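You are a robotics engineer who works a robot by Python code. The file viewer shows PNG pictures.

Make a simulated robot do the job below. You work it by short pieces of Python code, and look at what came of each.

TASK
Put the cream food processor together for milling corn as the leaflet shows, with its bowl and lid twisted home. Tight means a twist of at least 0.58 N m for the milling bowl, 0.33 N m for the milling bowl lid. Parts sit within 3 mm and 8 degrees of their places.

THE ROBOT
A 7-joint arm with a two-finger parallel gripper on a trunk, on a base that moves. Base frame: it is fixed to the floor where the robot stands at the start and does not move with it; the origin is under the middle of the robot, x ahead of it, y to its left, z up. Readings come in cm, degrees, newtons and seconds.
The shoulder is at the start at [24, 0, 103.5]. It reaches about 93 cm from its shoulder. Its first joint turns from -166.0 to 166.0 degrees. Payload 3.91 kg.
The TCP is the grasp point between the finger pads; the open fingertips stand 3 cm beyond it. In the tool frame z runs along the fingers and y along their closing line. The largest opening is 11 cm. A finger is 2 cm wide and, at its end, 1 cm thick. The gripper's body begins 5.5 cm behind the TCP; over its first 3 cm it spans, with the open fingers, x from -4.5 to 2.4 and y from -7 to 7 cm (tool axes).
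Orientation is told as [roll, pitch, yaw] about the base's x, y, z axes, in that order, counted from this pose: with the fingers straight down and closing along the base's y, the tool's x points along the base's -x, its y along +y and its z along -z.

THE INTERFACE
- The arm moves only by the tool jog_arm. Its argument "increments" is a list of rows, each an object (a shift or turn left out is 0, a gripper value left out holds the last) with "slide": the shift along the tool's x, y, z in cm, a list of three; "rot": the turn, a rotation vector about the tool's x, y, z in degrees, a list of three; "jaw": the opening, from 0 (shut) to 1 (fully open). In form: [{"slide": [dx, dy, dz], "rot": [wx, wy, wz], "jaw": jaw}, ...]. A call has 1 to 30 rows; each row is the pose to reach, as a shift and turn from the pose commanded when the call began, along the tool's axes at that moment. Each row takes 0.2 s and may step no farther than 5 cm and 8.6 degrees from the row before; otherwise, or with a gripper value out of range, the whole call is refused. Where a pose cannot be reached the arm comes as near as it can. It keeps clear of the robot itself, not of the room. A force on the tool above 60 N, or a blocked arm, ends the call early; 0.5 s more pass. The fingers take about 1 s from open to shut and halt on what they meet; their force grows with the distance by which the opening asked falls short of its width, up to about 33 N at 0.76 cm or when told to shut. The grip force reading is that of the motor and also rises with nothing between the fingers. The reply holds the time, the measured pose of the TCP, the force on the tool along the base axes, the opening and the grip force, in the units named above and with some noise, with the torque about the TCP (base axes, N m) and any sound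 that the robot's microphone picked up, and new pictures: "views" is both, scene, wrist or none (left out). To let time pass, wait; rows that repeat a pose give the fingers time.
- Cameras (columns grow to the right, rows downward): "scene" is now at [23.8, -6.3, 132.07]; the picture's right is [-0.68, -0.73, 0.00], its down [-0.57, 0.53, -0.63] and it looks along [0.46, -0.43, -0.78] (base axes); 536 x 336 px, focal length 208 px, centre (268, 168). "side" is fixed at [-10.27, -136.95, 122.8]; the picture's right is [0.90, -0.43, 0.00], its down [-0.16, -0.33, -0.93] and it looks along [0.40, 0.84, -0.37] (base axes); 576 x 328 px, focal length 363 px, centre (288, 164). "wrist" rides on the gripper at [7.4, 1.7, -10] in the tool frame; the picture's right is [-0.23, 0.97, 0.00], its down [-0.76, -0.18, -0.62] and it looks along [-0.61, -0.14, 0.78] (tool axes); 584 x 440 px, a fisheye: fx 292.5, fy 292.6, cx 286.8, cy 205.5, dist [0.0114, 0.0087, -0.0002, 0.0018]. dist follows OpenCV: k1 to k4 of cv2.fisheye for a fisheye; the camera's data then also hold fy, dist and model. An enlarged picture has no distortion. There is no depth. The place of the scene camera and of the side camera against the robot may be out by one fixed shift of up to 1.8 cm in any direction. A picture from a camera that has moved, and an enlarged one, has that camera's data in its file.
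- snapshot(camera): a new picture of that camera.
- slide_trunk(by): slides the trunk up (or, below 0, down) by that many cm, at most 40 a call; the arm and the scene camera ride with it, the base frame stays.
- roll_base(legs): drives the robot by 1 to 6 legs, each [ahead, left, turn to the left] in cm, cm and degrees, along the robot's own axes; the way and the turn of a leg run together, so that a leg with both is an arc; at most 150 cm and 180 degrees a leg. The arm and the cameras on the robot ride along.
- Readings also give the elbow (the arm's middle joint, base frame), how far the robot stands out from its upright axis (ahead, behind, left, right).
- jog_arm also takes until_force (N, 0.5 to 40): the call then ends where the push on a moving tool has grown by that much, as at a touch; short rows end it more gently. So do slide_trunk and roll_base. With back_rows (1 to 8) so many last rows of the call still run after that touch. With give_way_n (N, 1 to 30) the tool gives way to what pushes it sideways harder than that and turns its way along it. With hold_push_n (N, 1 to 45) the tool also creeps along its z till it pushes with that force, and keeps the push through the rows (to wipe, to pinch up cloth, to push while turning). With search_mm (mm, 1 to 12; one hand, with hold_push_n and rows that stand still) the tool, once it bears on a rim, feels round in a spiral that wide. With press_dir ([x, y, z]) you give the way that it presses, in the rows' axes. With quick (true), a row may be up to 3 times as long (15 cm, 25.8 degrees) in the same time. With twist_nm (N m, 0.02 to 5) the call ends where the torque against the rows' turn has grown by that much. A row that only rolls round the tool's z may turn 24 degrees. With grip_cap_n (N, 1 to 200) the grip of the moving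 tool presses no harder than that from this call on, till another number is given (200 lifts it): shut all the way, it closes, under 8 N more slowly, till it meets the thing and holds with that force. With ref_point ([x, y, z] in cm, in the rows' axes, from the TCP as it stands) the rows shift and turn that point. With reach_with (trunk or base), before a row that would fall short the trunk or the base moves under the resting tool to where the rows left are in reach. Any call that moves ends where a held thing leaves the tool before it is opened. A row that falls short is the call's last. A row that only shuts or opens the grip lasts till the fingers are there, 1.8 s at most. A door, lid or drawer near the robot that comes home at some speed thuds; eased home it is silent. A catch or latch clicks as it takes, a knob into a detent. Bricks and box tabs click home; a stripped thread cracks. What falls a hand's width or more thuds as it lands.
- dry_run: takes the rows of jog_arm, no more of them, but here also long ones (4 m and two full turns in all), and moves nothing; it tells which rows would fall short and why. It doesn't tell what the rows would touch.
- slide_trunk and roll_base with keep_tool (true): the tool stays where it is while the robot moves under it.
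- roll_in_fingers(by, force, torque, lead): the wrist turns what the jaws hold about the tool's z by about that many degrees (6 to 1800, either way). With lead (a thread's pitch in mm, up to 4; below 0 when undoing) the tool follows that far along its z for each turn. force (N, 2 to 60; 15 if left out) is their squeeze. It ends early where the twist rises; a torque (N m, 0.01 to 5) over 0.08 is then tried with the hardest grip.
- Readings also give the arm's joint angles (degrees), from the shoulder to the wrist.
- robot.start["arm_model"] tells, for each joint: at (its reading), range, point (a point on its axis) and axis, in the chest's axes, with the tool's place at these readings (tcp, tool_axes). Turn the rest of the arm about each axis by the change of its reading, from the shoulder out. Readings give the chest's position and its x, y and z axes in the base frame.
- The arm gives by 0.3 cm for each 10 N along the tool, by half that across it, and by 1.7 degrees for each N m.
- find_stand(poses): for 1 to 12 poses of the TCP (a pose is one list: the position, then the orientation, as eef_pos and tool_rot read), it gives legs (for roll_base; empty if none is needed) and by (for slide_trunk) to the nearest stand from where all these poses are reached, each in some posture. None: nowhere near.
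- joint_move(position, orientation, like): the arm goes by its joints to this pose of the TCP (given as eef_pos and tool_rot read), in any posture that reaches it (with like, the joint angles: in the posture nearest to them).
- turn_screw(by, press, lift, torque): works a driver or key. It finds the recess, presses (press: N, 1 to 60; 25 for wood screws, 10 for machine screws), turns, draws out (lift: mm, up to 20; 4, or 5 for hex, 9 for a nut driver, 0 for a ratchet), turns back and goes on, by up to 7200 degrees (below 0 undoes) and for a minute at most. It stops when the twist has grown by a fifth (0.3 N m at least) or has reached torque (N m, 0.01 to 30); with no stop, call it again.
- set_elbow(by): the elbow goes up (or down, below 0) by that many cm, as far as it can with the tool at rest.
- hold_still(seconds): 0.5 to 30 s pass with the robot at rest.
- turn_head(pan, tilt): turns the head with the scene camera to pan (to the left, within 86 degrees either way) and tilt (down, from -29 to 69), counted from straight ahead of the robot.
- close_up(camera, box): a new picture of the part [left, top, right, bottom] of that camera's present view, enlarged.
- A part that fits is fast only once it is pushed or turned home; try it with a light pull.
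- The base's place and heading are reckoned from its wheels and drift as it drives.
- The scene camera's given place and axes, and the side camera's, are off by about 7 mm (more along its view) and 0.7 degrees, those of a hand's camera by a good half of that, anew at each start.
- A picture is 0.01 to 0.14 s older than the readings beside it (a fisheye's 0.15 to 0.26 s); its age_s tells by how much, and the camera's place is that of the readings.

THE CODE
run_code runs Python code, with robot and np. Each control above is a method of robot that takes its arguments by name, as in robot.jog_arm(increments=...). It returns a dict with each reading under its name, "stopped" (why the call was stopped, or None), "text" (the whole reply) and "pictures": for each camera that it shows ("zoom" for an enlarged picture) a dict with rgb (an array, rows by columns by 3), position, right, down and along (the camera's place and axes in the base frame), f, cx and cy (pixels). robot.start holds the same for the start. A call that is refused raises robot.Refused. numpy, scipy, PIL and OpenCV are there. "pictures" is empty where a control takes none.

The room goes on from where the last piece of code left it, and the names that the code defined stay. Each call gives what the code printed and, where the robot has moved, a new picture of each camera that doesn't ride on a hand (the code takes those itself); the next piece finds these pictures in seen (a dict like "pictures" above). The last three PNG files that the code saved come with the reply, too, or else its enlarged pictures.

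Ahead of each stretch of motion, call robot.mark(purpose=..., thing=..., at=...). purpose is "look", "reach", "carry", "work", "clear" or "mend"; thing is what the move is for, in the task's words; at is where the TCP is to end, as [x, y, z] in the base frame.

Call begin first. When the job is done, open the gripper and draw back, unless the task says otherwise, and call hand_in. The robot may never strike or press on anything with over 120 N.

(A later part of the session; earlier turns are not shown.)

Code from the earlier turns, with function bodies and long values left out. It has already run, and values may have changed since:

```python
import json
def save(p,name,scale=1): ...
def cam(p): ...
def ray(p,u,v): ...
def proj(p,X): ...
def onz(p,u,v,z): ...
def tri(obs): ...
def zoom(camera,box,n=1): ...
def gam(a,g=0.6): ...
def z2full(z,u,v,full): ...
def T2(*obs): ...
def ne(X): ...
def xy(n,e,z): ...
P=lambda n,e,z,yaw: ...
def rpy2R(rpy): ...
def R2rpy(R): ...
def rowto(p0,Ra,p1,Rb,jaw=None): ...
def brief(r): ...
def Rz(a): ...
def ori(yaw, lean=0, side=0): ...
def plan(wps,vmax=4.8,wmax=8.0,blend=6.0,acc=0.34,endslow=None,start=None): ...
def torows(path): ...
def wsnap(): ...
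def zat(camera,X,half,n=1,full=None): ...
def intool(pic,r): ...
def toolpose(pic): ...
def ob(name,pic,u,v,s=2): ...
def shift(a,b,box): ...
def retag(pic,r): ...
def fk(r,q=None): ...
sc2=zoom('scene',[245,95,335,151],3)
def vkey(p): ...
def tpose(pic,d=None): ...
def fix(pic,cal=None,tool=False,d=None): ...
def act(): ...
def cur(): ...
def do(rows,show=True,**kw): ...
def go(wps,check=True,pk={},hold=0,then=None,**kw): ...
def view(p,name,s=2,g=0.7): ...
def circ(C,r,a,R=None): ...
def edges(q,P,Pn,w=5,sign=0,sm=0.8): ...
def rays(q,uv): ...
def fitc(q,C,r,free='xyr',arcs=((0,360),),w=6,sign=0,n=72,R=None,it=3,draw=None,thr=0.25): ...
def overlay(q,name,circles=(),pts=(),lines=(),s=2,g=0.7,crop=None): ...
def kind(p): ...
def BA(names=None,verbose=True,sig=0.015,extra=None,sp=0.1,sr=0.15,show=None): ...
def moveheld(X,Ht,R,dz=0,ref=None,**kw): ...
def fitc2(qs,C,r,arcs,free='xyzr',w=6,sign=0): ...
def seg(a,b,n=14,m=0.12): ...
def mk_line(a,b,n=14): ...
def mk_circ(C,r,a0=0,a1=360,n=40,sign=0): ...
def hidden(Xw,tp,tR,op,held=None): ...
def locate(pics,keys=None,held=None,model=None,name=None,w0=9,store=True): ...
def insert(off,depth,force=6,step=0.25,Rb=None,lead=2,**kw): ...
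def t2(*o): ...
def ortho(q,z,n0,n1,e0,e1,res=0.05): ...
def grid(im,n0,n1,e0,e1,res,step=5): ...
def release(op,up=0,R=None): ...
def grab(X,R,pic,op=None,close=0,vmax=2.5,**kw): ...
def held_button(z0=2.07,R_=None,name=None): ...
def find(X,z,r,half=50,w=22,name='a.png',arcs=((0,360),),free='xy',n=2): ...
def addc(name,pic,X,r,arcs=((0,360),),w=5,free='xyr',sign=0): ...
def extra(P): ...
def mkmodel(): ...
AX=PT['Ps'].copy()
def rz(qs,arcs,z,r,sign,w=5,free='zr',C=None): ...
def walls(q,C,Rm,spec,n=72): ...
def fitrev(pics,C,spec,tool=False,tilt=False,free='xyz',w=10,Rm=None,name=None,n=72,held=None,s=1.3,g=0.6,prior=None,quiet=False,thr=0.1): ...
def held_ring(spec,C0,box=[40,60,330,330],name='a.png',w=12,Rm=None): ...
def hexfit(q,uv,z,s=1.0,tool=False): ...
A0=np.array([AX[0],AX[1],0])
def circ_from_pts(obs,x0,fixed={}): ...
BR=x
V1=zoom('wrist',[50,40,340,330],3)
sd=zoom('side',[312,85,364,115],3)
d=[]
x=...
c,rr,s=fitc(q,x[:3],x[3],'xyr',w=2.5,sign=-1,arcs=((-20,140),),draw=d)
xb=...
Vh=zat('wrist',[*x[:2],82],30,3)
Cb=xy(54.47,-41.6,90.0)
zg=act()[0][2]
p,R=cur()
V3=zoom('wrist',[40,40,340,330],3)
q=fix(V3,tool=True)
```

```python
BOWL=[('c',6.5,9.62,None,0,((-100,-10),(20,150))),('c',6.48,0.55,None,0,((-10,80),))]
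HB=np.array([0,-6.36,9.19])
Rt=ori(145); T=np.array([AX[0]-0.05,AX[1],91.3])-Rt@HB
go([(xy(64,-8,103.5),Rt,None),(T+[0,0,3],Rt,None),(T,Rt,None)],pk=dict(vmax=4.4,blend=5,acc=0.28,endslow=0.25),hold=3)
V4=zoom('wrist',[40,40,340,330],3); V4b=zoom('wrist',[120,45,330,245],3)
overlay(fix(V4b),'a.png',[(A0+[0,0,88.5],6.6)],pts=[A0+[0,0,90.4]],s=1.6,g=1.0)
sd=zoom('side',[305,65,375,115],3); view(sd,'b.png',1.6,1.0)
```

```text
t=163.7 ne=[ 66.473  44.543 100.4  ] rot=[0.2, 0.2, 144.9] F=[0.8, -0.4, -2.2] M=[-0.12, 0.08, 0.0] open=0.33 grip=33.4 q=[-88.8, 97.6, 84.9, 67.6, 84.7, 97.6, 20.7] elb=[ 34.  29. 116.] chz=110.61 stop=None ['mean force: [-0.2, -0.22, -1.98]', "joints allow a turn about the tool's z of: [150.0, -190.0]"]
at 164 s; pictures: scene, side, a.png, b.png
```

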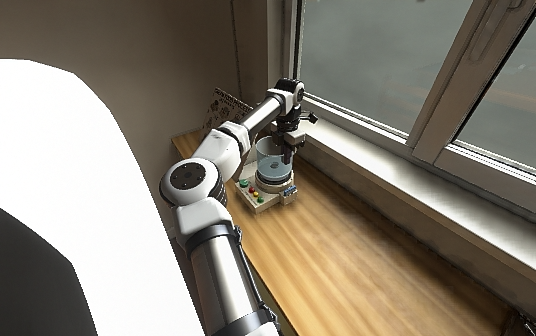

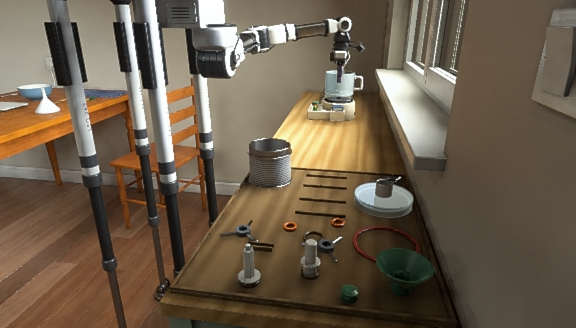

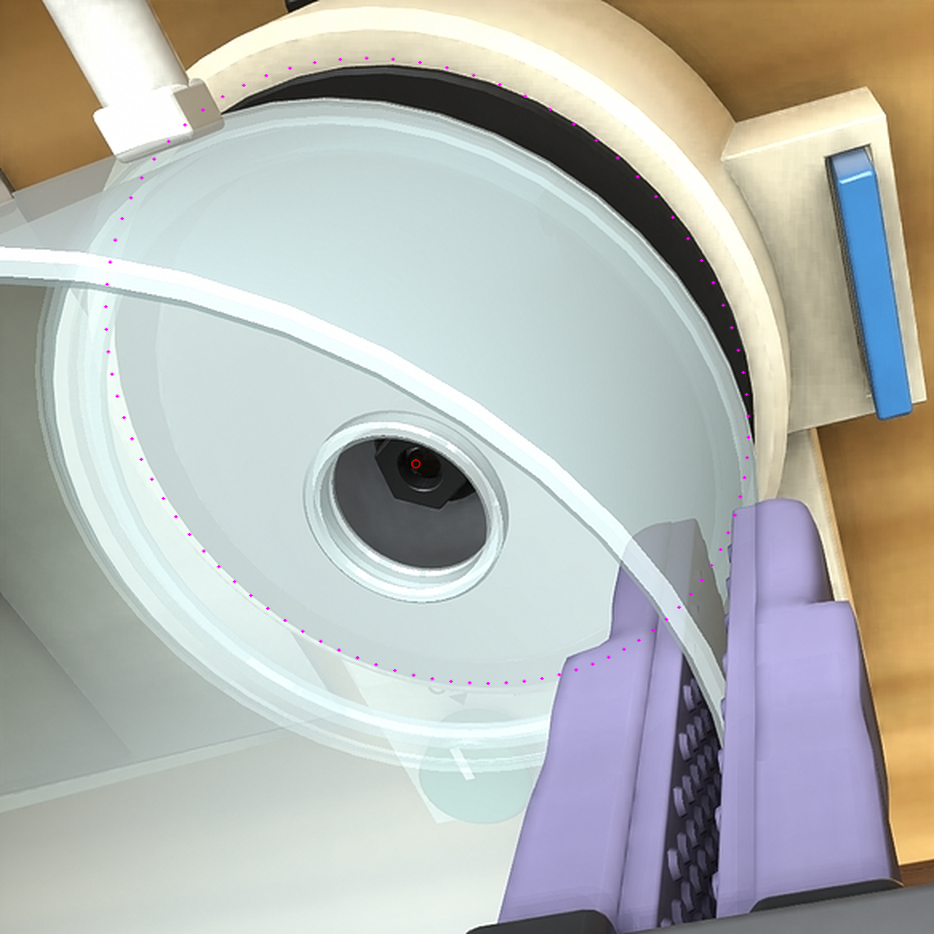

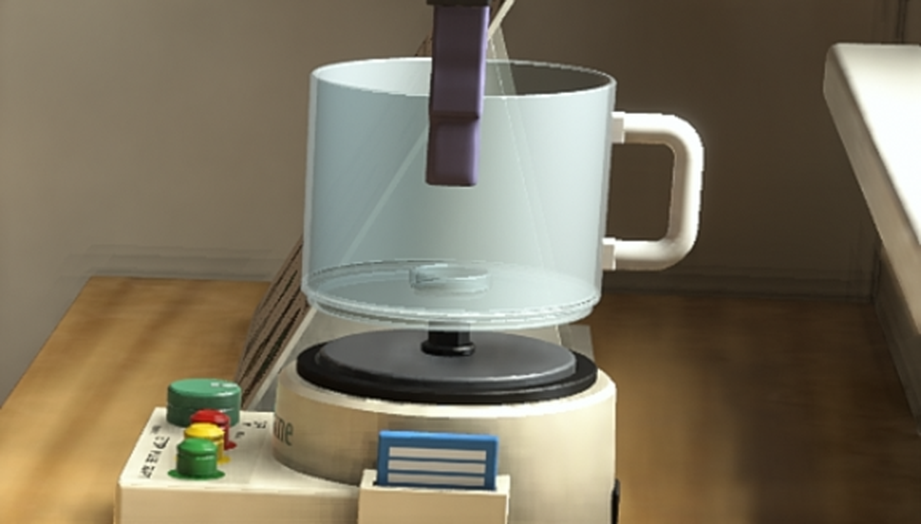

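```python
RING=[('o',6.6,-0.08,-0.45,1),('i',5.65,-0.08,-0.45,-1)]
c1,_=fitrev([V4b],A0+xy(-0.1,-0.1,88.55),[('o',6.6,-0.08,-0.45,1,((-125,-25),))],w=7,free='xy')
Vc=zat('wrist',A0+[0,0,90.4],22,3); q=fix(Vc); d=[]
g=onz(fix(V4b),419/1.6,467/1.6,90.38); c2,rr,s=fitc(q,g,0.47,'xy',w=6,draw=d,arcs=((60,240),)); print('coupling',ne(g),ne(c2),s); overlay(q,'b.png',d,s=0.9,g=0.5)
# same model on the tray view (known upright, bottom at z 80.88) and in the hand
SP=[('c',6.5,9.62,None,0,((-30,140),)),('c',6.47,0.58,None,0,((-130,-25),))]
ct,_=fitrev([V1],xy(54.47,-41.6,80.88),SP,w=3)
SPt=[('c',6.5,9.62,None,0,((5,175),)),('c',6.47,0.58,None,0,((-95,10),))]
hc,hR=fitrev([V4,V4b],HB,SPt,tool=True,tilt=True,w=3,name='a.png',g=1.0,s=1.4)
tp,tR=tpose(V4); print('bowl foot',ne(tp+tR@hc),'normal',ne(tR@hR[:,2]))
```

```text
fitrev [66.392 50.948 88.55 ] tilt [0. 0.] sd [0.007 0.005] med 0.23 inl 20 20
coupling [66.475 51.016 90.38 ] [66.464 51.014 90.38 ] (0.33, 21, 31)
fitrev [ 54.472 -41.674  80.991] tilt [0. 0.] sd [0.007 0.009 0.014] med 0.23 inl 50 53
fitrev [ 0.005 -6.273  9.085] tilt [0.663 0.031] sd [0.005 0.009 0.007 0.178 0.074] med 0.22 inl 60 63
bowl foot [66.407 50.741 91.289] normal [-0.002 -0.009  1.   ]
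at 164 s; pictures: b.png, a.png
```

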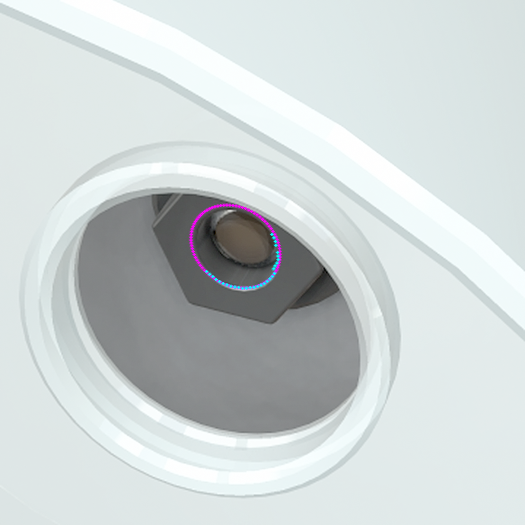

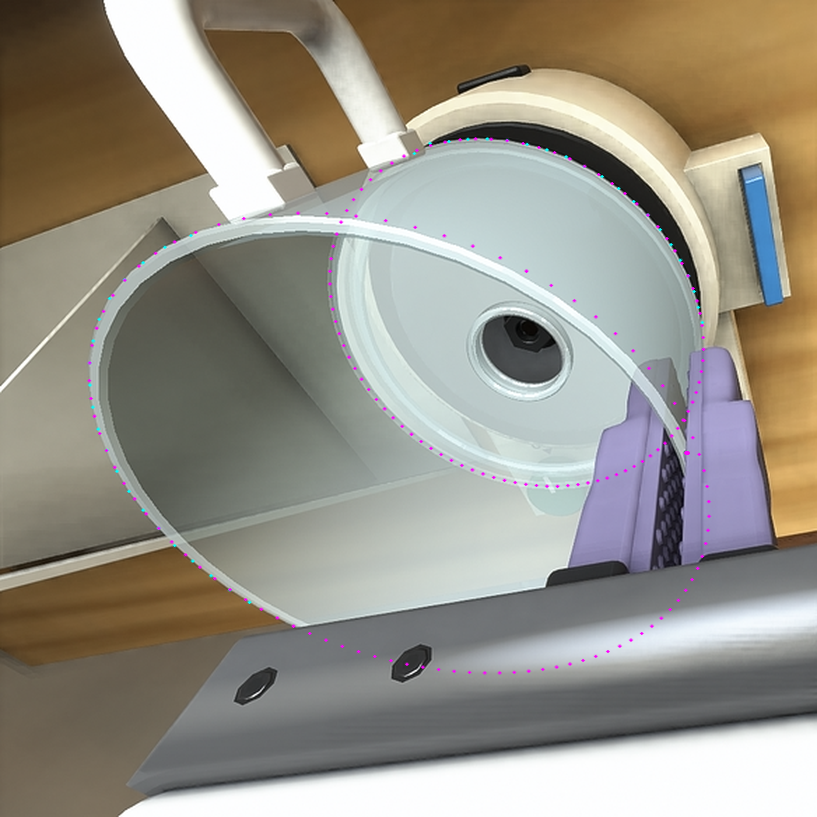

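```python
for rr in (6.4,6.45,6.5):
  for h in (9.55,9.7):
    SPt=[('c',rr,h,None,-1,((-55,175),)),('c',rr,0.58,None,0,((-95,10),(60,200)))]
    print(rr,h,end=' '); fitrev([V4,V4b],[0,-6.3,9.19],SPt,tool=True,tilt=True,w=4)
qt=fix(Vc,tool=True); d=[]
# collar top: inner and outer edges
x=[onz(qt,u/0.9,v/0.9,7.85) for u,v in [(20,290),(400,345),(250,496),(180,156)]]; print(np.array(x))
view(V4,'a.png',1.7,1.3)
```

```text
6.4 9.55 fitrev [ 0.078 -6.17   8.95 ] tilt [-0.233 -0.049] sd [0.004 0.006 0.008 0.043 0.035] med 0.29 inl 100 130
6.4 9.7 fitrev [ 0.057 -6.194  9.059] tilt [ 0.045 -0.143] sd [0.005 0.006 0.008 0.039 0.037] med 0.37 inl 107 130
6.45 9.55 fitrev [ 0.031 -6.221  9.058] tilt [-0.431 -0.027] sd [0.005 0.006 0.01  0.05  0.04 ] med 0.49 inl 96 130
6.45 9.7 fitrev [ 0.01  -6.242  9.14 ] tilt [-0.072 -0.113] sd [0.004 0.006 0.007 0.037 0.033] med 0.24 inl 103 130
6.5 9.55 fitrev [-0.066 -6.177  8.964] tilt [-0.45  -0.294] sd [0.005 0.009 0.009 0.041 0.034] med 0.6 inl 86 130
6.5 9.7 fitrev [-0.033 -6.295  9.243] tilt [-0.235 -0.068] sd [0.004 0.006 0.008 0.043 0.035] med 0.3 inl 98 130
[[ 0.866 -7.869  7.85 ]
 [-0.522 -4.473  7.85 ]
 [-1.787 -6.642  7.85 ]
 [ 1.749 -5.765  7.85 ]]
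at 164 s; pictures: a.png
```

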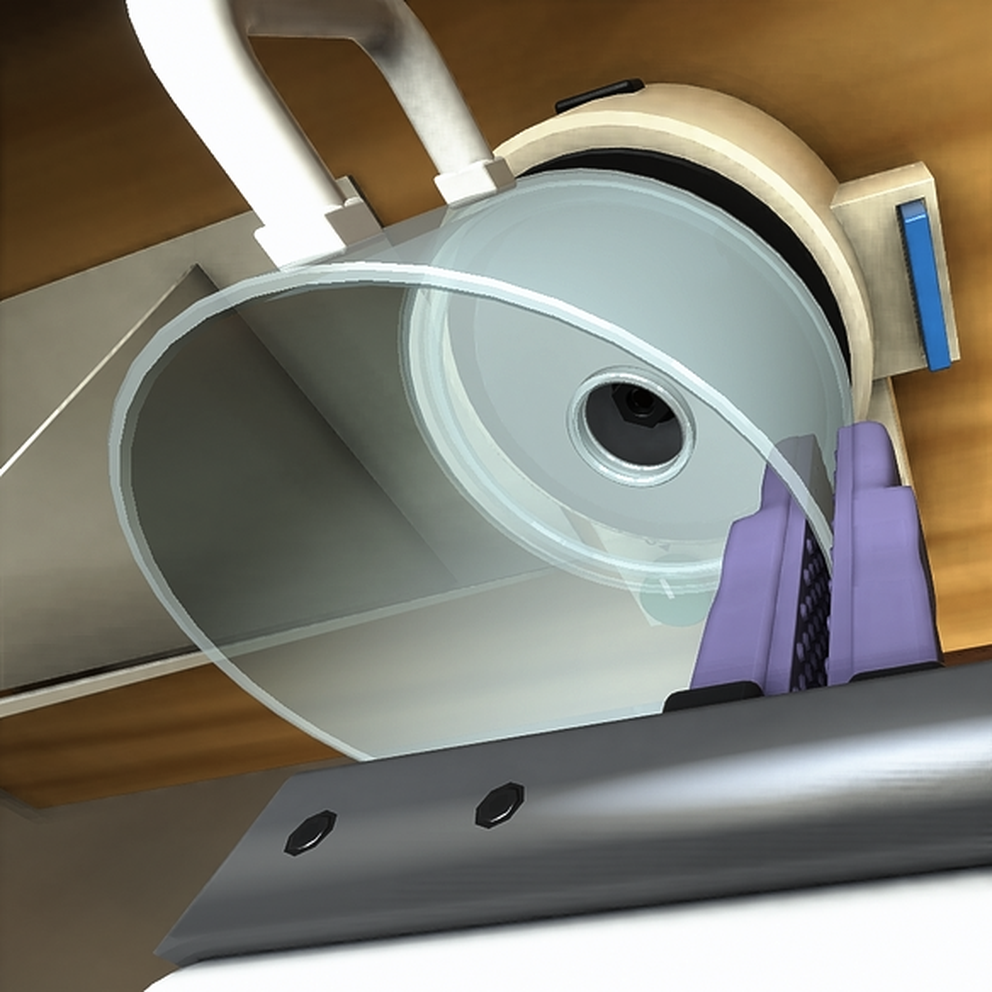

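```python
HB=np.array([0.01,-6.25,9.17]); tp,tR=tpose(V4); off=xy(66.44,51.0,88.55)-(tp+tR@HB); print(ne(off))
insert(off,3.2,force=7,step=0.25,lead=3,Rb=ori(145))
V5=zoom('wrist',[120,45,330,245],3); tp,tR=tpose(V5); print('foot',ne(tp+tR@HB),R2rpy(tR))
view(V5,'a.png',1.2,1.0)
sd=zoom('side',[305,70,375,115],3); view(sd,'b.png',1.6,1.0)
```

```text
[ 0.028  0.282 -2.654]
t=166.4 ne=[66.61  44.748 97.96 ] rot=[0.1, 0.2, 145.0] F=[-1.4, -0.3, -2.5] M=[0.0, 0.06, 0.05] open=0.33 grip=32.5 q=[-89.0, 95.9, 86.1, 68.2, 85.9, 95.7, 20.6] elb=[ 34.  29. 115.] chz=110.61 stop=stopped in row 11: the force on the tool changed by as much as was asked; the commanded pose now lies on the row's line, as far along as the tool got ["joints allow a turn about the tool's z of: [150.0, -190.0]", "stopped in row 11: the force on the tool changed by as much as was asked; the commanded pose now lies on the row's line, as far along as the tool got"]
went [ 0.084  0.204 -2.322]
foot [66.422 50.979 89.012] [ -0.132  -0.025 145.023]
at 166 s; pictures: scene, side, a.png, b.png
```

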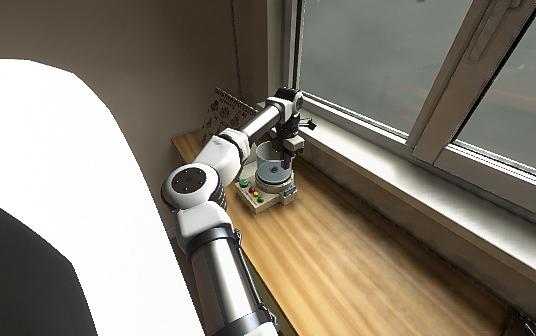

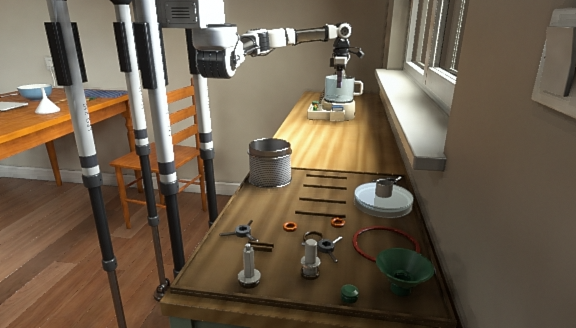

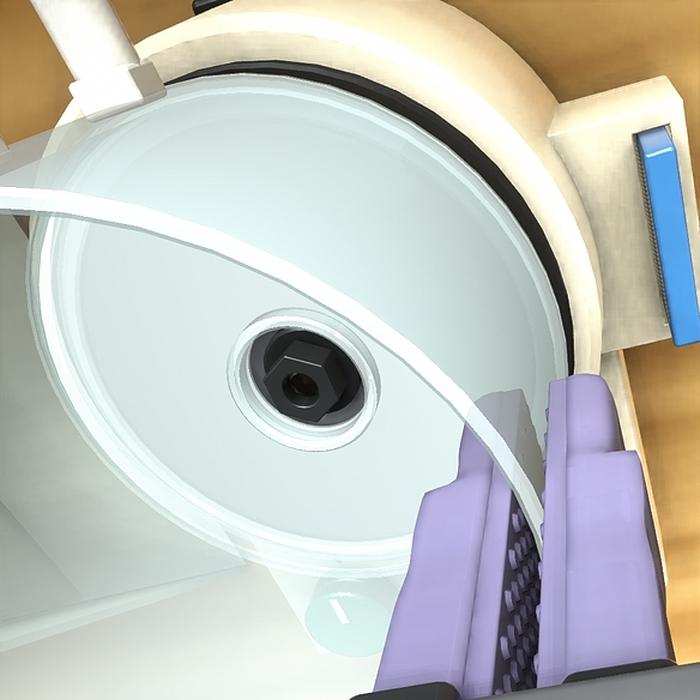

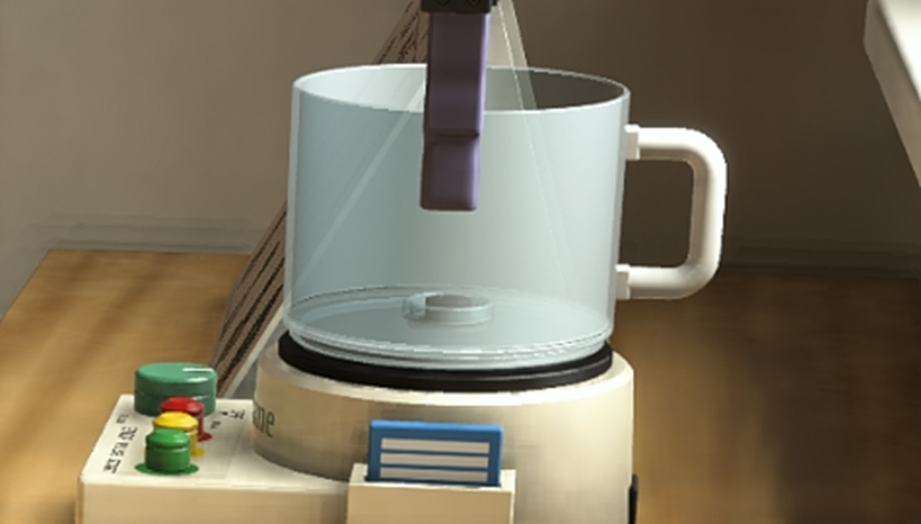

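```python
Vc=zat('wrist',A0+[0,0,90.4],22,3); q=fix(Vc); d=[]
g=onz(fix(V5),300/1.2,386/1.2,90.38); c2,rr,s=fitc(q,g,0.47,'xy',w=6,draw=d,arcs=((60,240),)); print('coupling',ne(g),ne(c2),s)
c1,_=fitrev([V5],A0+xy(-0.1,-0.1,88.55),[('o',6.6,-0.08,-0.45,1,((-125,-25),))],w=5,free='xy')
r=do([{'slide':[0,0,0.15]},{'slide':[0,0,0.3]},{'slide':[0,0,0.45]},{'slide':[0,0,0.45]},{'slide':[0,0,0.45]},{'slide':[0,0,0.45]}])
V6=zoom('wrist',[120,45,330,245],3); tp,tR=tpose(V6); print('foot',ne(tp+tR@HB),R2rpy(tR),'act',ne(act()[0]))
sd=zoom('side',[315,95,363,112],3); view(sd,'b.png',1.8,1.0)
```

```text
coupling [66.465 51.066 90.38 ] [66.396 51.119 90.38 ] (0.37, 20, 30)
fitrev [66.349 50.997 88.55 ] tilt [0. 0.] sd [0.007 0.004] med 0.25 inl 20 20
t=167.7 ne=[66.61  44.748 97.96 ] rot=[0.1, 0.2, 144.9] F=[-2.1, -3.0, 4.6] M=[-0.04, 0.12, 0.02] open=0.33 grip=32.9 q=[-88.9, 95.9, 86.2, 67.9, 85.9, 95.6, 20.8] elb=[ 34.  29. 115.] chz=110.71 stop=None ['mean force: [-2.08, -2.84, 4.96]', "joints allow a turn about the tool's z of: [150.0, -190.0]"]
foot [66.426 50.98  89.011] [ -0.124  -0.025 144.995] act [66.57  44.726 98.051]
at 168 s; pictures: scene, side, b.png
```

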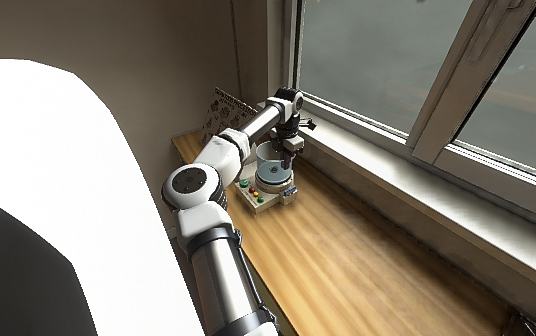

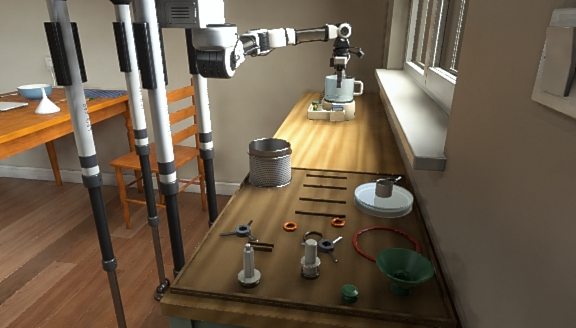

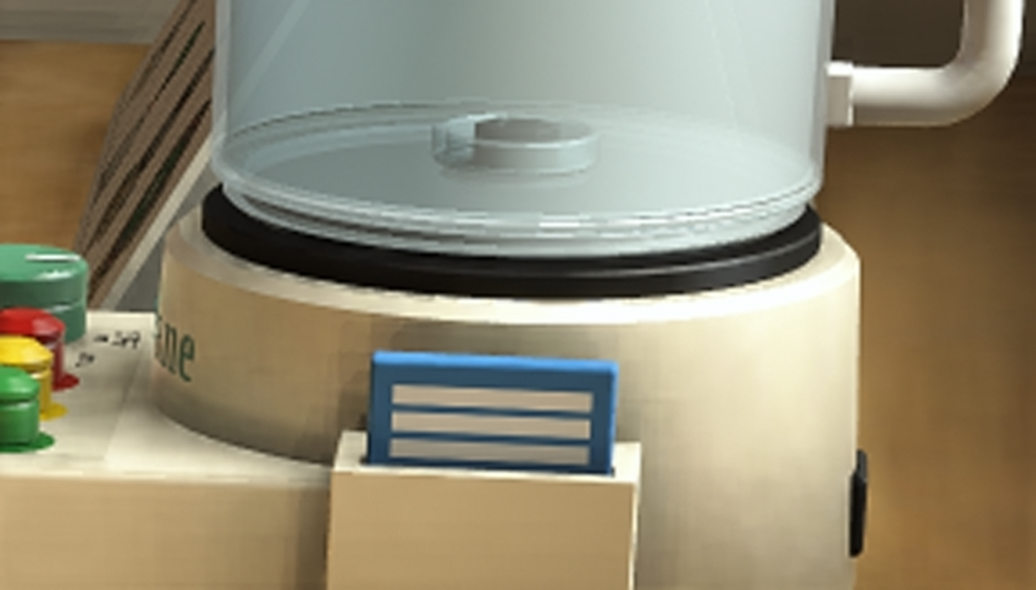

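```python
def axtorque(r,Ht):
    p=np.array(r['eef_pos']); R=rpy2R(r['tool_rot']); rr=-(R@np.array(Ht))/100; F=np.array(r['ft_force'])
    for l in r['text'].split('\n'):
        if l.startswith('mean force'): F=np.array(json.loads(l.split(':')[1]))
    return r['moment'][2]+rr[0]*F[1]-rr[1]*F[0]
def twist(angles,Ht,dz=0,**kw):
    rows=[{'rot':[0,0,float(a)],'slide':[0,0,float(dz*a/angles[-1])]} for a in angles]
    r=do(rows,ref_point=[float(Ht[0]),float(Ht[1]),0],**kw); print('yaw',R2rpy(act()[1])[2].round(1),'z',act()[0][2].round(2),'torque about axis',round(axtorque(r,Ht),3)); return r
robot.mark(purpose='work',thing='milling bowl',at=list(xy(60.2,51,97.8)))
r=twist(np.arange(1,31)*2.0,HB,dz=0.1,twist_nm=0.25,until_force=6)
sd=zoom('side',[305,70,375,115],3); view(sd,'b.png',1.4,1.0)
```

```text
t=173.9 ne=[61.6   47.039 97.92 ] rot=[-0.1, 0.1, 92.4] F=[-1.0, -2.9, 1.6] M=[0.04, 0.0, 0.27] open=0.37 grip=32.5 q=[-95.0, 95.3, 85.5, 70.2, 86.4, 96.0, 77.0] elb=[ 31.  29. 114.] chz=110.71 stop=stopped in row 28: the force on the tool changed by as much as was asked; the commanded pose now lies on the row's line, as far along as the tool got ["joints allow a turn about the tool's z of: [90.0, -250.0]", "stopped in row 28: the force on the tool changed by as much as was asked; the commanded pose now lies on the row's line, as far along as the tool got"]
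yaw 92.4 z 97.86 torque about axis 0.449
at 174 s; pictures: scene, side, b.png
```

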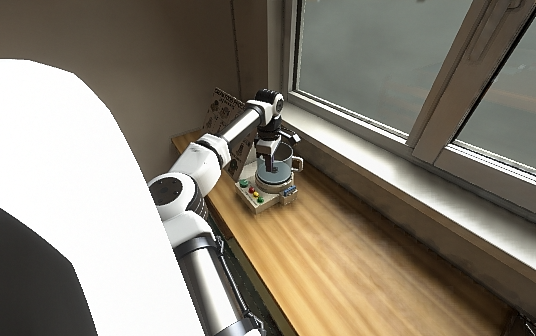

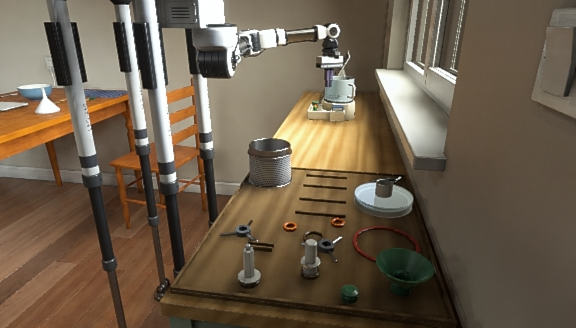

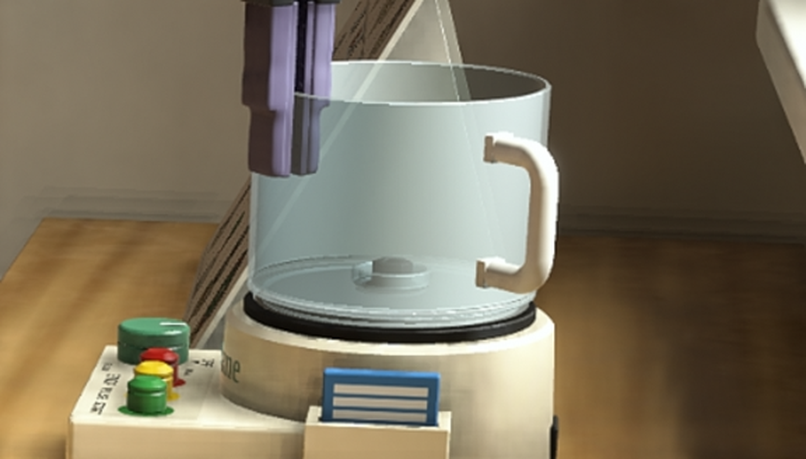

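```python
r=twist([0.7,1.4,2.0,2.0,2.0,2.0],HB)
```

```text
t=175.2 ne=[61.613 47.073 97.92 ] rot=[-0.1, 0.1, 89.3] F=[-1.3, -5.6, 3.8] M=[0.03, 0.02, 0.27] open=0.37 grip=33.1 q=[-94.9, 95.2, 85.5, 70.0, 86.5, 96.0, 80.3] elb=[ 31.  29. 114.] chz=110.71 stop=None ['mean force: [-1.12, -5.66, 3.65]', "joints allow a turn about the tool's z of: [90.0, -250.0]"]
yaw 89.3 z 97.8 torque about axis 0.626
at 175 s; pictures: scene, side
```

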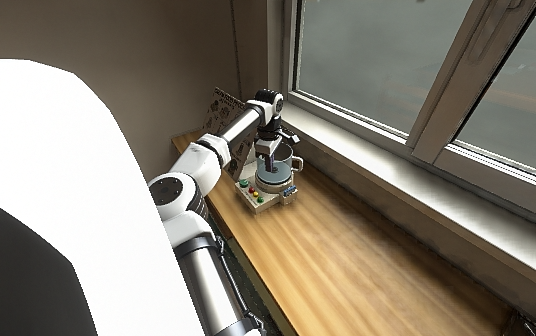

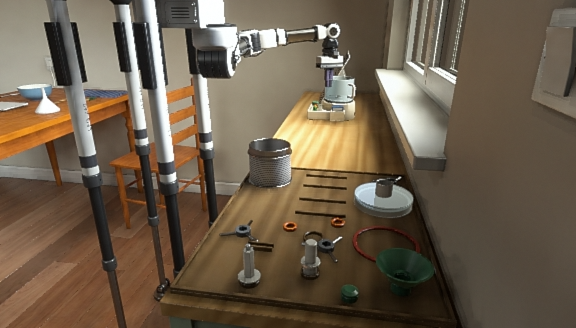

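```python
AXW=xy(66.5,50.98,0)
def tang(dist,hold=3,n=3):
    p,R=cur(); rad=(p-AXW)*[1,1,0]; rad/=np.linalg.norm(rad); t=np.array([rad[1],-rad[0],0])  # clockwise
    rows=[{'slide':(R.T@t*dist*min(1,(i+1)/n)).tolist()} for i in range(n+hold)]
    r=do(rows); p,R=act(); d=ne(p-AXW); Ht=R.T@((AXW-p)*[1,1,0])
    print('azimuth',np.degrees(np.arctan2(d[1],d[0])).round(2),'radius',np.hypot(d[0],d[1]).round(2),'z',p[2].round(2),'torque',round(axtorque(r,Ht),3)); return r
p,R=act(); d=ne(p-AXW); print(np.degrees(np.arctan2(d[1],d[0])))
Wa=zoom('wrist',[120,20,400,245],2)
tang(0.22)
Wb=zoom('wrist',[120,20,400,245],2); view(Wb,'a.png',1.3,1.0)
sd=zoom('side',[315,95,363,112],3); view(sd,'b.png',1.8,1.0)
```

```text
-141.0722429087105
rebase rot 1.14
t=176.5 ne=[61.601 47.089 97.92 ] rot=[0.0, 0.0, 89.0] F=[-4.4, -10.2, 3.1] M=[0.06, 0.04, 0.23] open=0.42 grip=33.2 q=[-94.8, 95.2, 85.5, 69.9, 86.4, 96.0, 80.6] elb=[ 31.  29. 114.] chz=110.71 stop=None ['mean force: [-3.53, -9.69, 3.69]', "joints allow a turn about the tool's z of: [90.0, -250.0]"]
azimuth -141.41 radius 6.21 z 97.83 torque 0.817
at 177 s; pictures: scene, side, a.png, b.png
```

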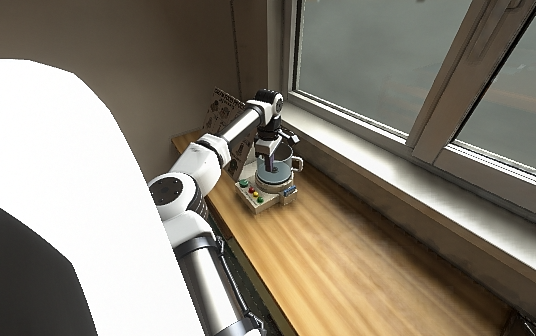

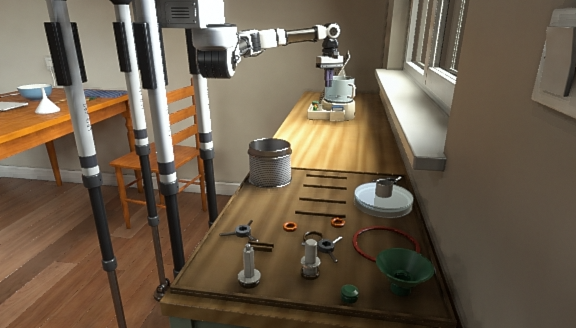

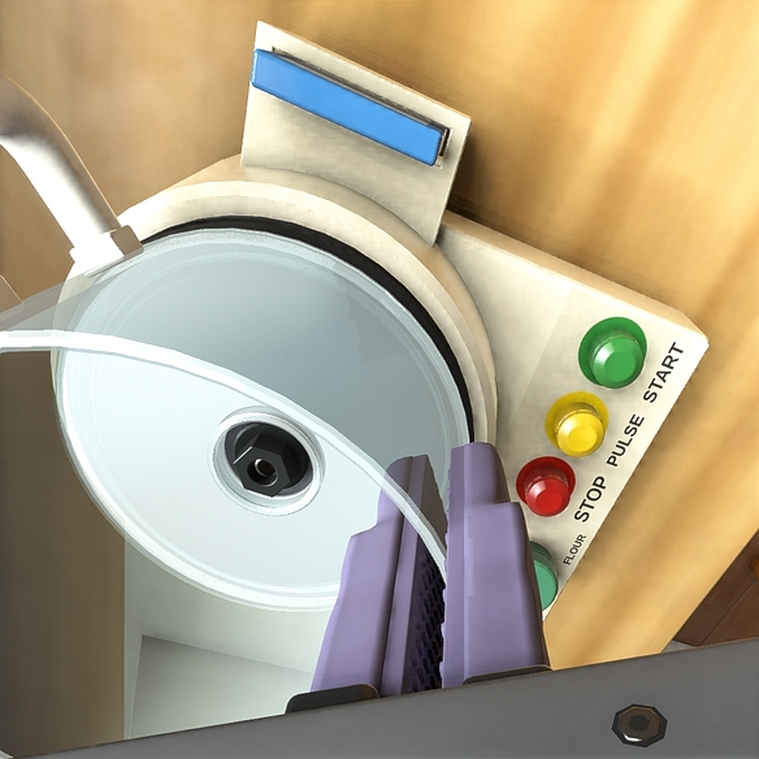

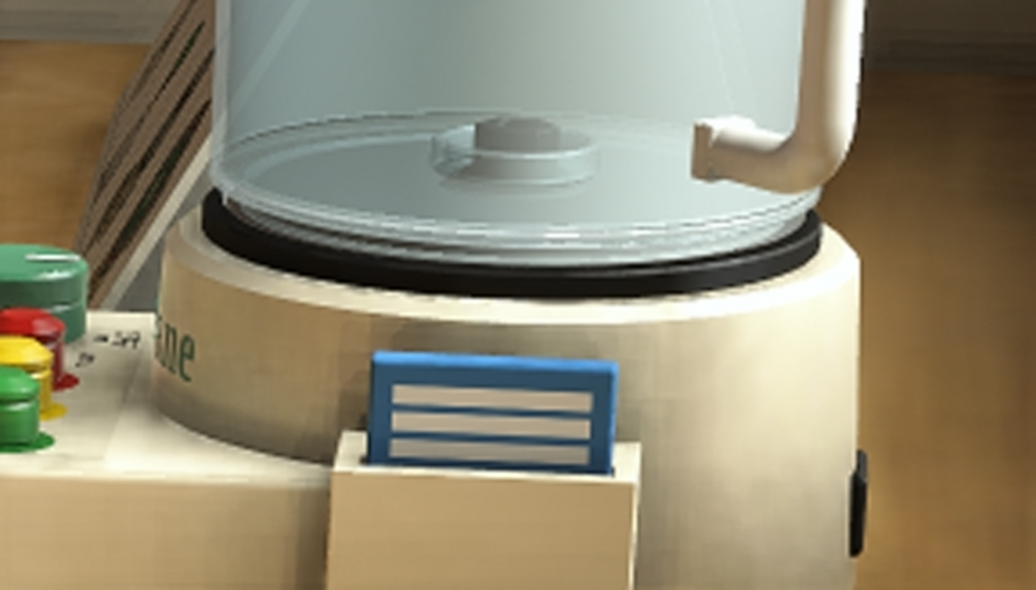

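```python
qt=fix(V4,tool=True); h=[onz(qt,u/1.7,v/1.7,0.65) for u,v in [(253,230),(325,205)]]; hm=(h[0]+h[1])/2-HB; print(h,'handle azimuth in tool',np.degrees(np.arctan2(hm[1],hm[0])))
h=[onz(qt,u/1.7,v/1.7,6.0) for u,v in [(434,177),(487,160)]]; hm=(h[0]+h[1])/2-HB; print(h,np.degrees(np.arctan2(hm[1],hm[0])))
def arcpose(az,z,rad=6.25,y0=-125.6):
    return AXW+xy(rad*np.cos(np.radians(az)),rad*np.sin(np.radians(az)),z), ori(az+y0)
robot.mark(purpose='mend',thing='milling bowl',at=list(arcpose(274,98.6)[0]))
p,R=cur(); F=np.array([-3.53,-9.69,3.69+2.0]); pc=p-F/np.array([24,22,22.])
seq=[(218.6,97.75),(219.5,97.8),(221,97.8),(222.5,97.82),(224,97.83),(225,97.84),(225,97.84),(225,97.84),(225,97.84)]
rows=[rowto(pc,R,*arcpose(a,z_)) for a,z_ in seq]
r=do(rows); p,R=act(); d=ne(p-AXW); print('azimuth',np.degrees(np.arctan2(d[1],d[0]))%360,'torque',axtorque(r,R.T@((AXW-p)*[1,1,0])))
```

```text
[array([ 6.97, -6.92,  0.65]), array([ 7.01 , -5.683,  0.65 ])] handle azimuth in tool -0.42229792598206206
[array([ 6.956, -6.952,  6.   ]), array([ 6.977, -5.715,  6.   ])] -0.6880480972964046
t=178.4 ne=[61.911 46.647 97.74 ] rot=[-0.1, 0.1, 98.9] F=[4.8, 2.0, 1.0] M=[-0.06, 0.03, -0.03] open=0.34 grip=32.9 q=[-94.9, 95.4, 85.6, 71.0, 86.2, 95.8, 69.8] elb=[ 31.  29. 114.] chz=110.73 stop=None ['mean force: [5.04, 2.56, 0.54]', "joints allow a turn about the tool's z of: [100.0, -240.0]"]
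azimuth 222.95513862758003 torque -0.1452552758042555
at 178 s; pictures: scene, side
```

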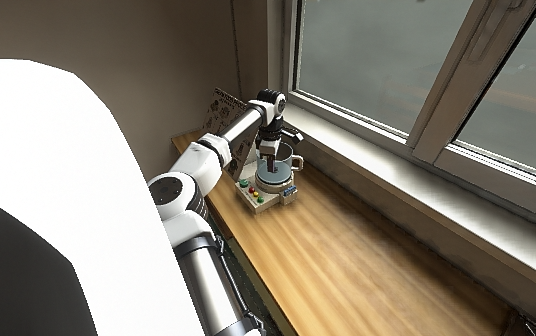

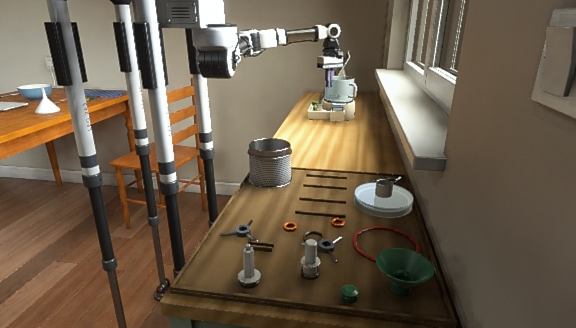

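```python
p,R=cur(); F=np.array([5.04,2.56,0.54+2.0]); pc=p-F/np.array([24,22,22.])
az=np.linspace(225,277,15)[1:]
rows=[rowto(pc,R,*arcpose(a,97.85+(a-225)/52*0.3)) for a in az]
r=do(rows,until_force=8); p,R=act(); d=ne(p-AXW); print('azimuth',np.degrees(np.arctan2(d[1],d[0]))%360,'torque',axtorque(r,R.T@((AXW-p)*[1,1,0])))
if not r['stopped']:
    r=do([{'slide':[0,0,-0.25*i]} for i in range(1,5)],until_force=6); print(act()[0][2])
sd=zoom('side',[305,70,375,115],2); view(sd,'b.png',1.2,1.0)
```

```text
t=180.3 ne=[63.699 45.506 97.8  ] rot=[0.0, 0.1, 117.1] F=[-0.8, -0.7, -1.6] M=[0.03, 0.02, 0.03] open=0.34 grip=33.0 q=[-93.3, 95.9, 86.1, 71.4, 85.6, 95.5, 49.4] elb=[ 32.  29. 115.] chz=110.74 stop=stopped in row 7: the force on the tool changed by as much as was asked; the commanded pose now lies on the row's line, as far along as the tool got ["joints allow a turn about the tool's z of: [120.0, -220.0]", "stopped in row 7: the force on the tool changed by as much as was asked; the commanded pose now lies on the row's line, as far along as the tool got"]
azimuth 242.0175522699089 torque 0.04620470522714752
at 180 s; pictures: scene, side, b.png
```

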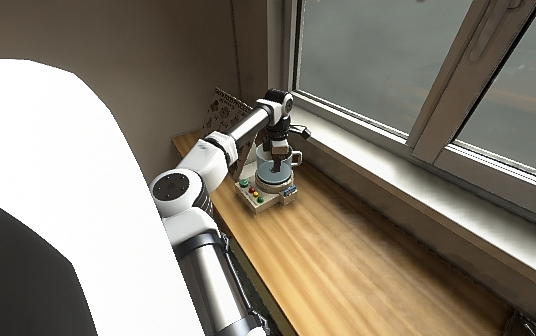

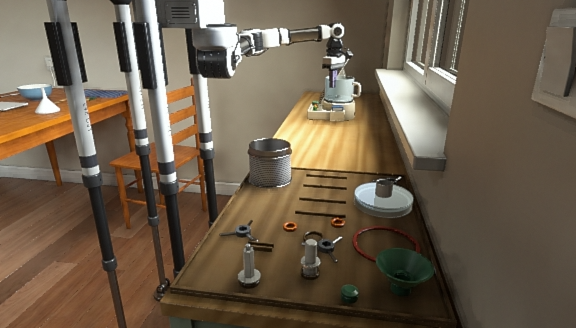

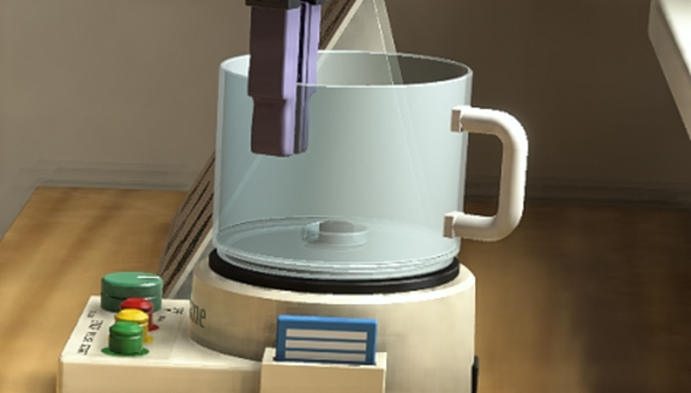

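```python
r=twist(-np.arange(1,13)*3.0,HB,dz=-0.3,until_force=9)
if not r['stopped']:
    r=do([{'slide':[0,0,-0.25*i]} for i in range(1,5)],until_force=6); print(act()[0][2])
sd=zoom('side',[305,70,375,115],2); view(sd,'b.png',1.2,1.0)
```

```text
t=183.3 ne=[67.435 44.789 98.17 ] rot=[0.2, 0.1, 153.3] F=[0.4, 0.6, -1.6] M=[-0.03, -0.02, -0.04] open=0.34 grip=33.2 q=[-87.4, 96.8, 87.4, 66.1, 84.7, 95.1, 12.8] elb=[ 35.  28. 115.] chz=110.73 stop=None ["joints allow a turn about the tool's z of: [160.0, -180.0]"]
yaw 153.3 z 98.13 torque about axis -0.035
t=184.5 ne=[67.476 44.854 99.25 ] rot=[0.4, 0.0, 153.3] F=[-0.4, 0.0, -2.6] M=[-0.11, 0.07, -0.01] open=0.34 grip=33.1 q=[-87.2, 97.5, 86.8, 65.3, 84.0, 96.0, 13.1] elb=[ 35.  29. 116.] chz=110.73 stop=None ["joints allow a turn about the tool's z of: [150.0, -180.0]"]
99.21480431003516
at 184 s; pictures: scene, side, b.png
```

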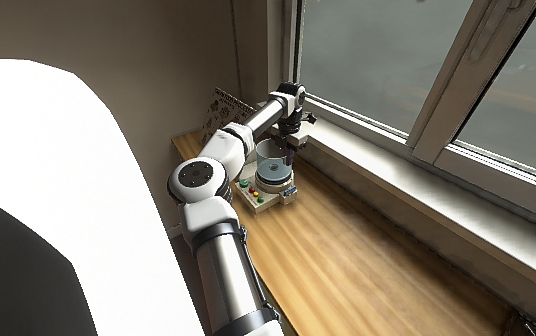

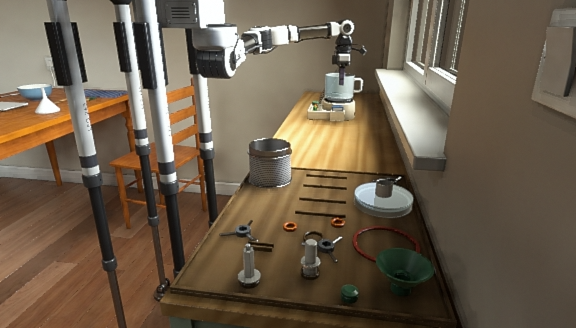

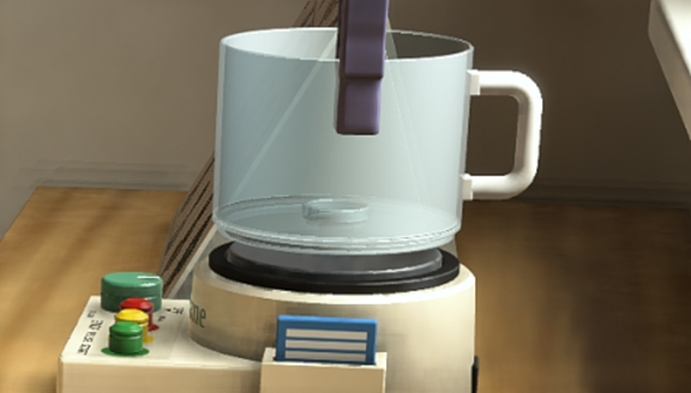

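```python
robot.mark(purpose='carry',thing='milling bowl',at=list(arcpose(232.5,98.05)[0]))
r=twist([3,8,14,21,28,35,40.5,44,45.8,46.4,46.4,46.4,46.4],HB)
V7=zoom('wrist',[40,40,340,330],3); V7b=zoom('wrist',[120,45,330,245],3)
SPt=[('c',6.45,9.7,None,-1,((-55,175),)),('c',6.45,0.58,None,0,((-95,10),(60,200)))]
hc,hR=fitrev([V7,V7b],HB,SPt,tool=True,tilt=True,w=5)
c1,_=fitrev([V7b],A0+xy(-0.1,-0.1,88.55),[('o',6.6,-0.08,-0.45,1,((-160,-65),))],w=6,free='xy',name='a.png',g=1.0)
tp,tR=tpose(V7); print('bowl foot',ne(tp+tR@hc),'normal',ne(tR@hR[:,2]),R2rpy(tR))
view(V7,'b.png',1.2,1.2)
```

```text
t=187.1 ne=[62.701 46.077 99.22 ] rot=[0.2, 0.1, 107.0] F=[0.0, 0.1, -2.3] M=[0.04, 0.16, -0.03] open=0.34 grip=32.9 q=[-94.0, 96.9, 85.6, 70.7, 84.7, 96.6, 60.8] elb=[ 31.  29. 115.] chz=110.73 stop=None ['mean force: [-0.18, -0.16, -2.08]', "joints allow a turn about the tool's z of: [110.0, -230.0]"]
yaw 107.0 z 99.16 torque about axis -0.024
fitrev [ 0.021 -6.235  9.132] tilt [-0.107 -0.037] sd [0.004 0.006 0.007 0.037 0.033] med 0.24 inl 117 130
fitrev [66.316 50.983 88.55 ] tilt [0. 0.] sd [0.007 0.004] med 0.24 inl 19 19
bowl foot [66.332 50.893 89.975] normal [0.004 0.003 1.   ] [  0.196  -0.035 107.042]
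at 187 s; pictures: scene, side, a.png, b.png
```

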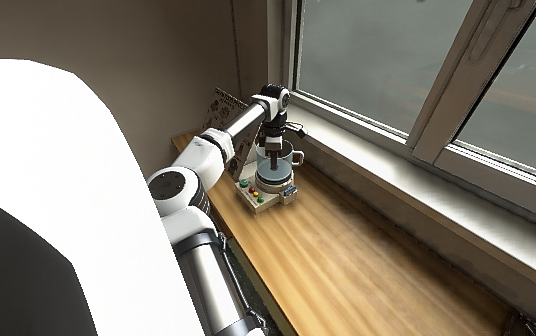

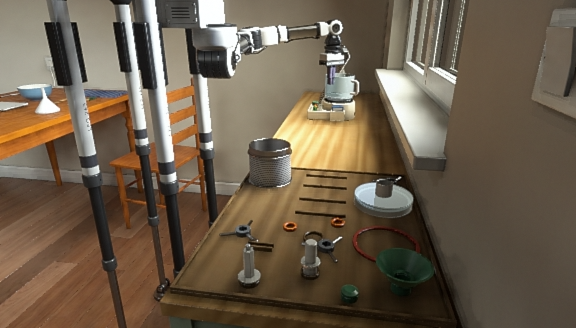

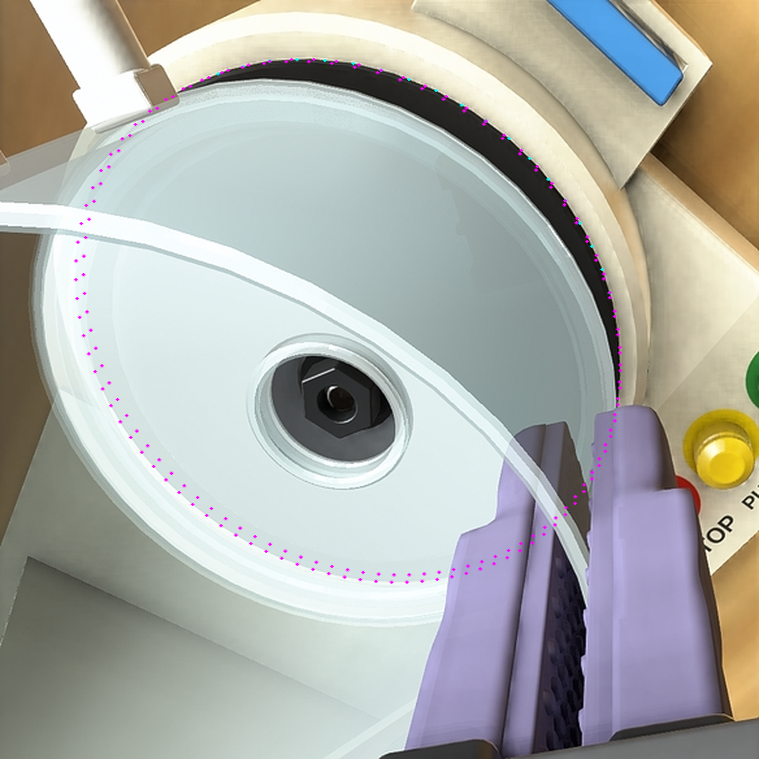

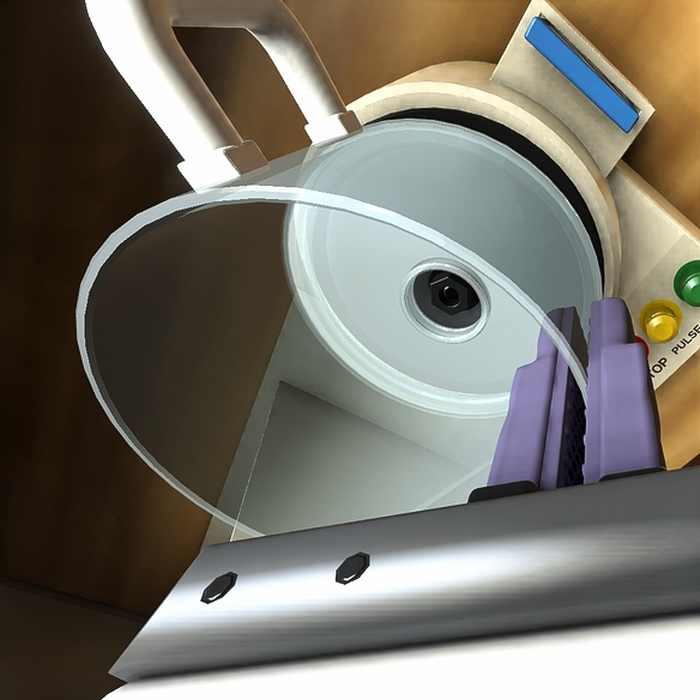

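```python
insert(xy(0.04,0.12,0),1.45,force=12,step=0.25)
robot.mark(purpose='work',thing='milling bowl',at=list(arcpose(180.5,97.8)[0]))
r=twist(np.r_[np.arange(1,17)*3.0,50,51.5,53,54,55,55,55,55],HB,dz=0.15,until_force=11)
p,R=act(); d=ne(p-AXW); print('azimuth',np.degrees(np.arctan2(d[1],d[0]))%360)
```

```text
t=188.7 ne=[62.684 45.979 98.03 ] rot=[0.0, 0.0, 107.1] F=[-4.2, -1.3, 3.0] M=[-0.01, 0.05, 0.04] open=0.34 grip=32.8 q=[-94.2, 96.0, 86.2, 71.2, 85.4, 95.5, 60.6] elb=[ 31.  29. 115.] chz=110.75 stop=None ["joints allow a turn about the tool's z of: [110.0, -230.0]"]
went [ 0.087  0.037 -1.127]
t=193.8 ne=[60.358 50.992 97.72 ] rot=[0.0, 0.0, 52.7] F=[-4.0, -1.3, -0.5] M=[0.11, -0.08, 0.17] open=0.35 grip=32.4 q=[-92.9, 95.6, 86.4, 60.5, 86.9, 95.9, 124.5] elb=[ 31.  29. 114.] chz=110.73 stop=stopped in row 23: the force on the tool changed by as much as was asked; the commanded pose now lies on the row's line, as far along as the tool got ['mean force: [-11.03, -5.78, 2.39]', "joints allow a turn about the tool's z of: [40.0, -300.0]", "stopped in row 23: the force on the tool changed by as much as was asked; the commanded pose now lies on the row's line, as far along as the tool got"]
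yaw 52.7 z 97.76 torque about axis 0.876
azimuth 179.09622876198918
at 194 s; pictures: scene, side
```

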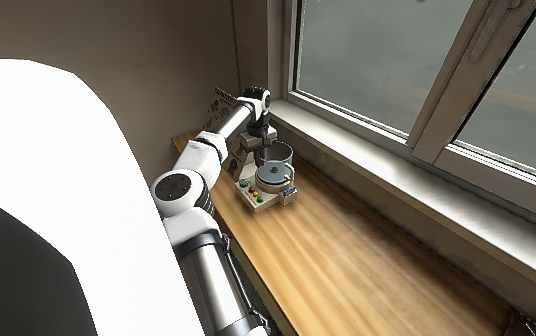

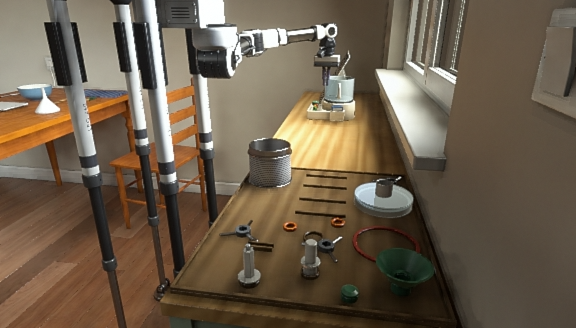

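```python
sp=zoom('side',[225,236,273,292],3); view(sp,'a.png',2,0.8)
overlay(fix(sc2),'b.png',s=4,g=0.8,crop=(1380,860,1720,1340))
```

```text
at 194 s; pictures: a.png, b.png
```

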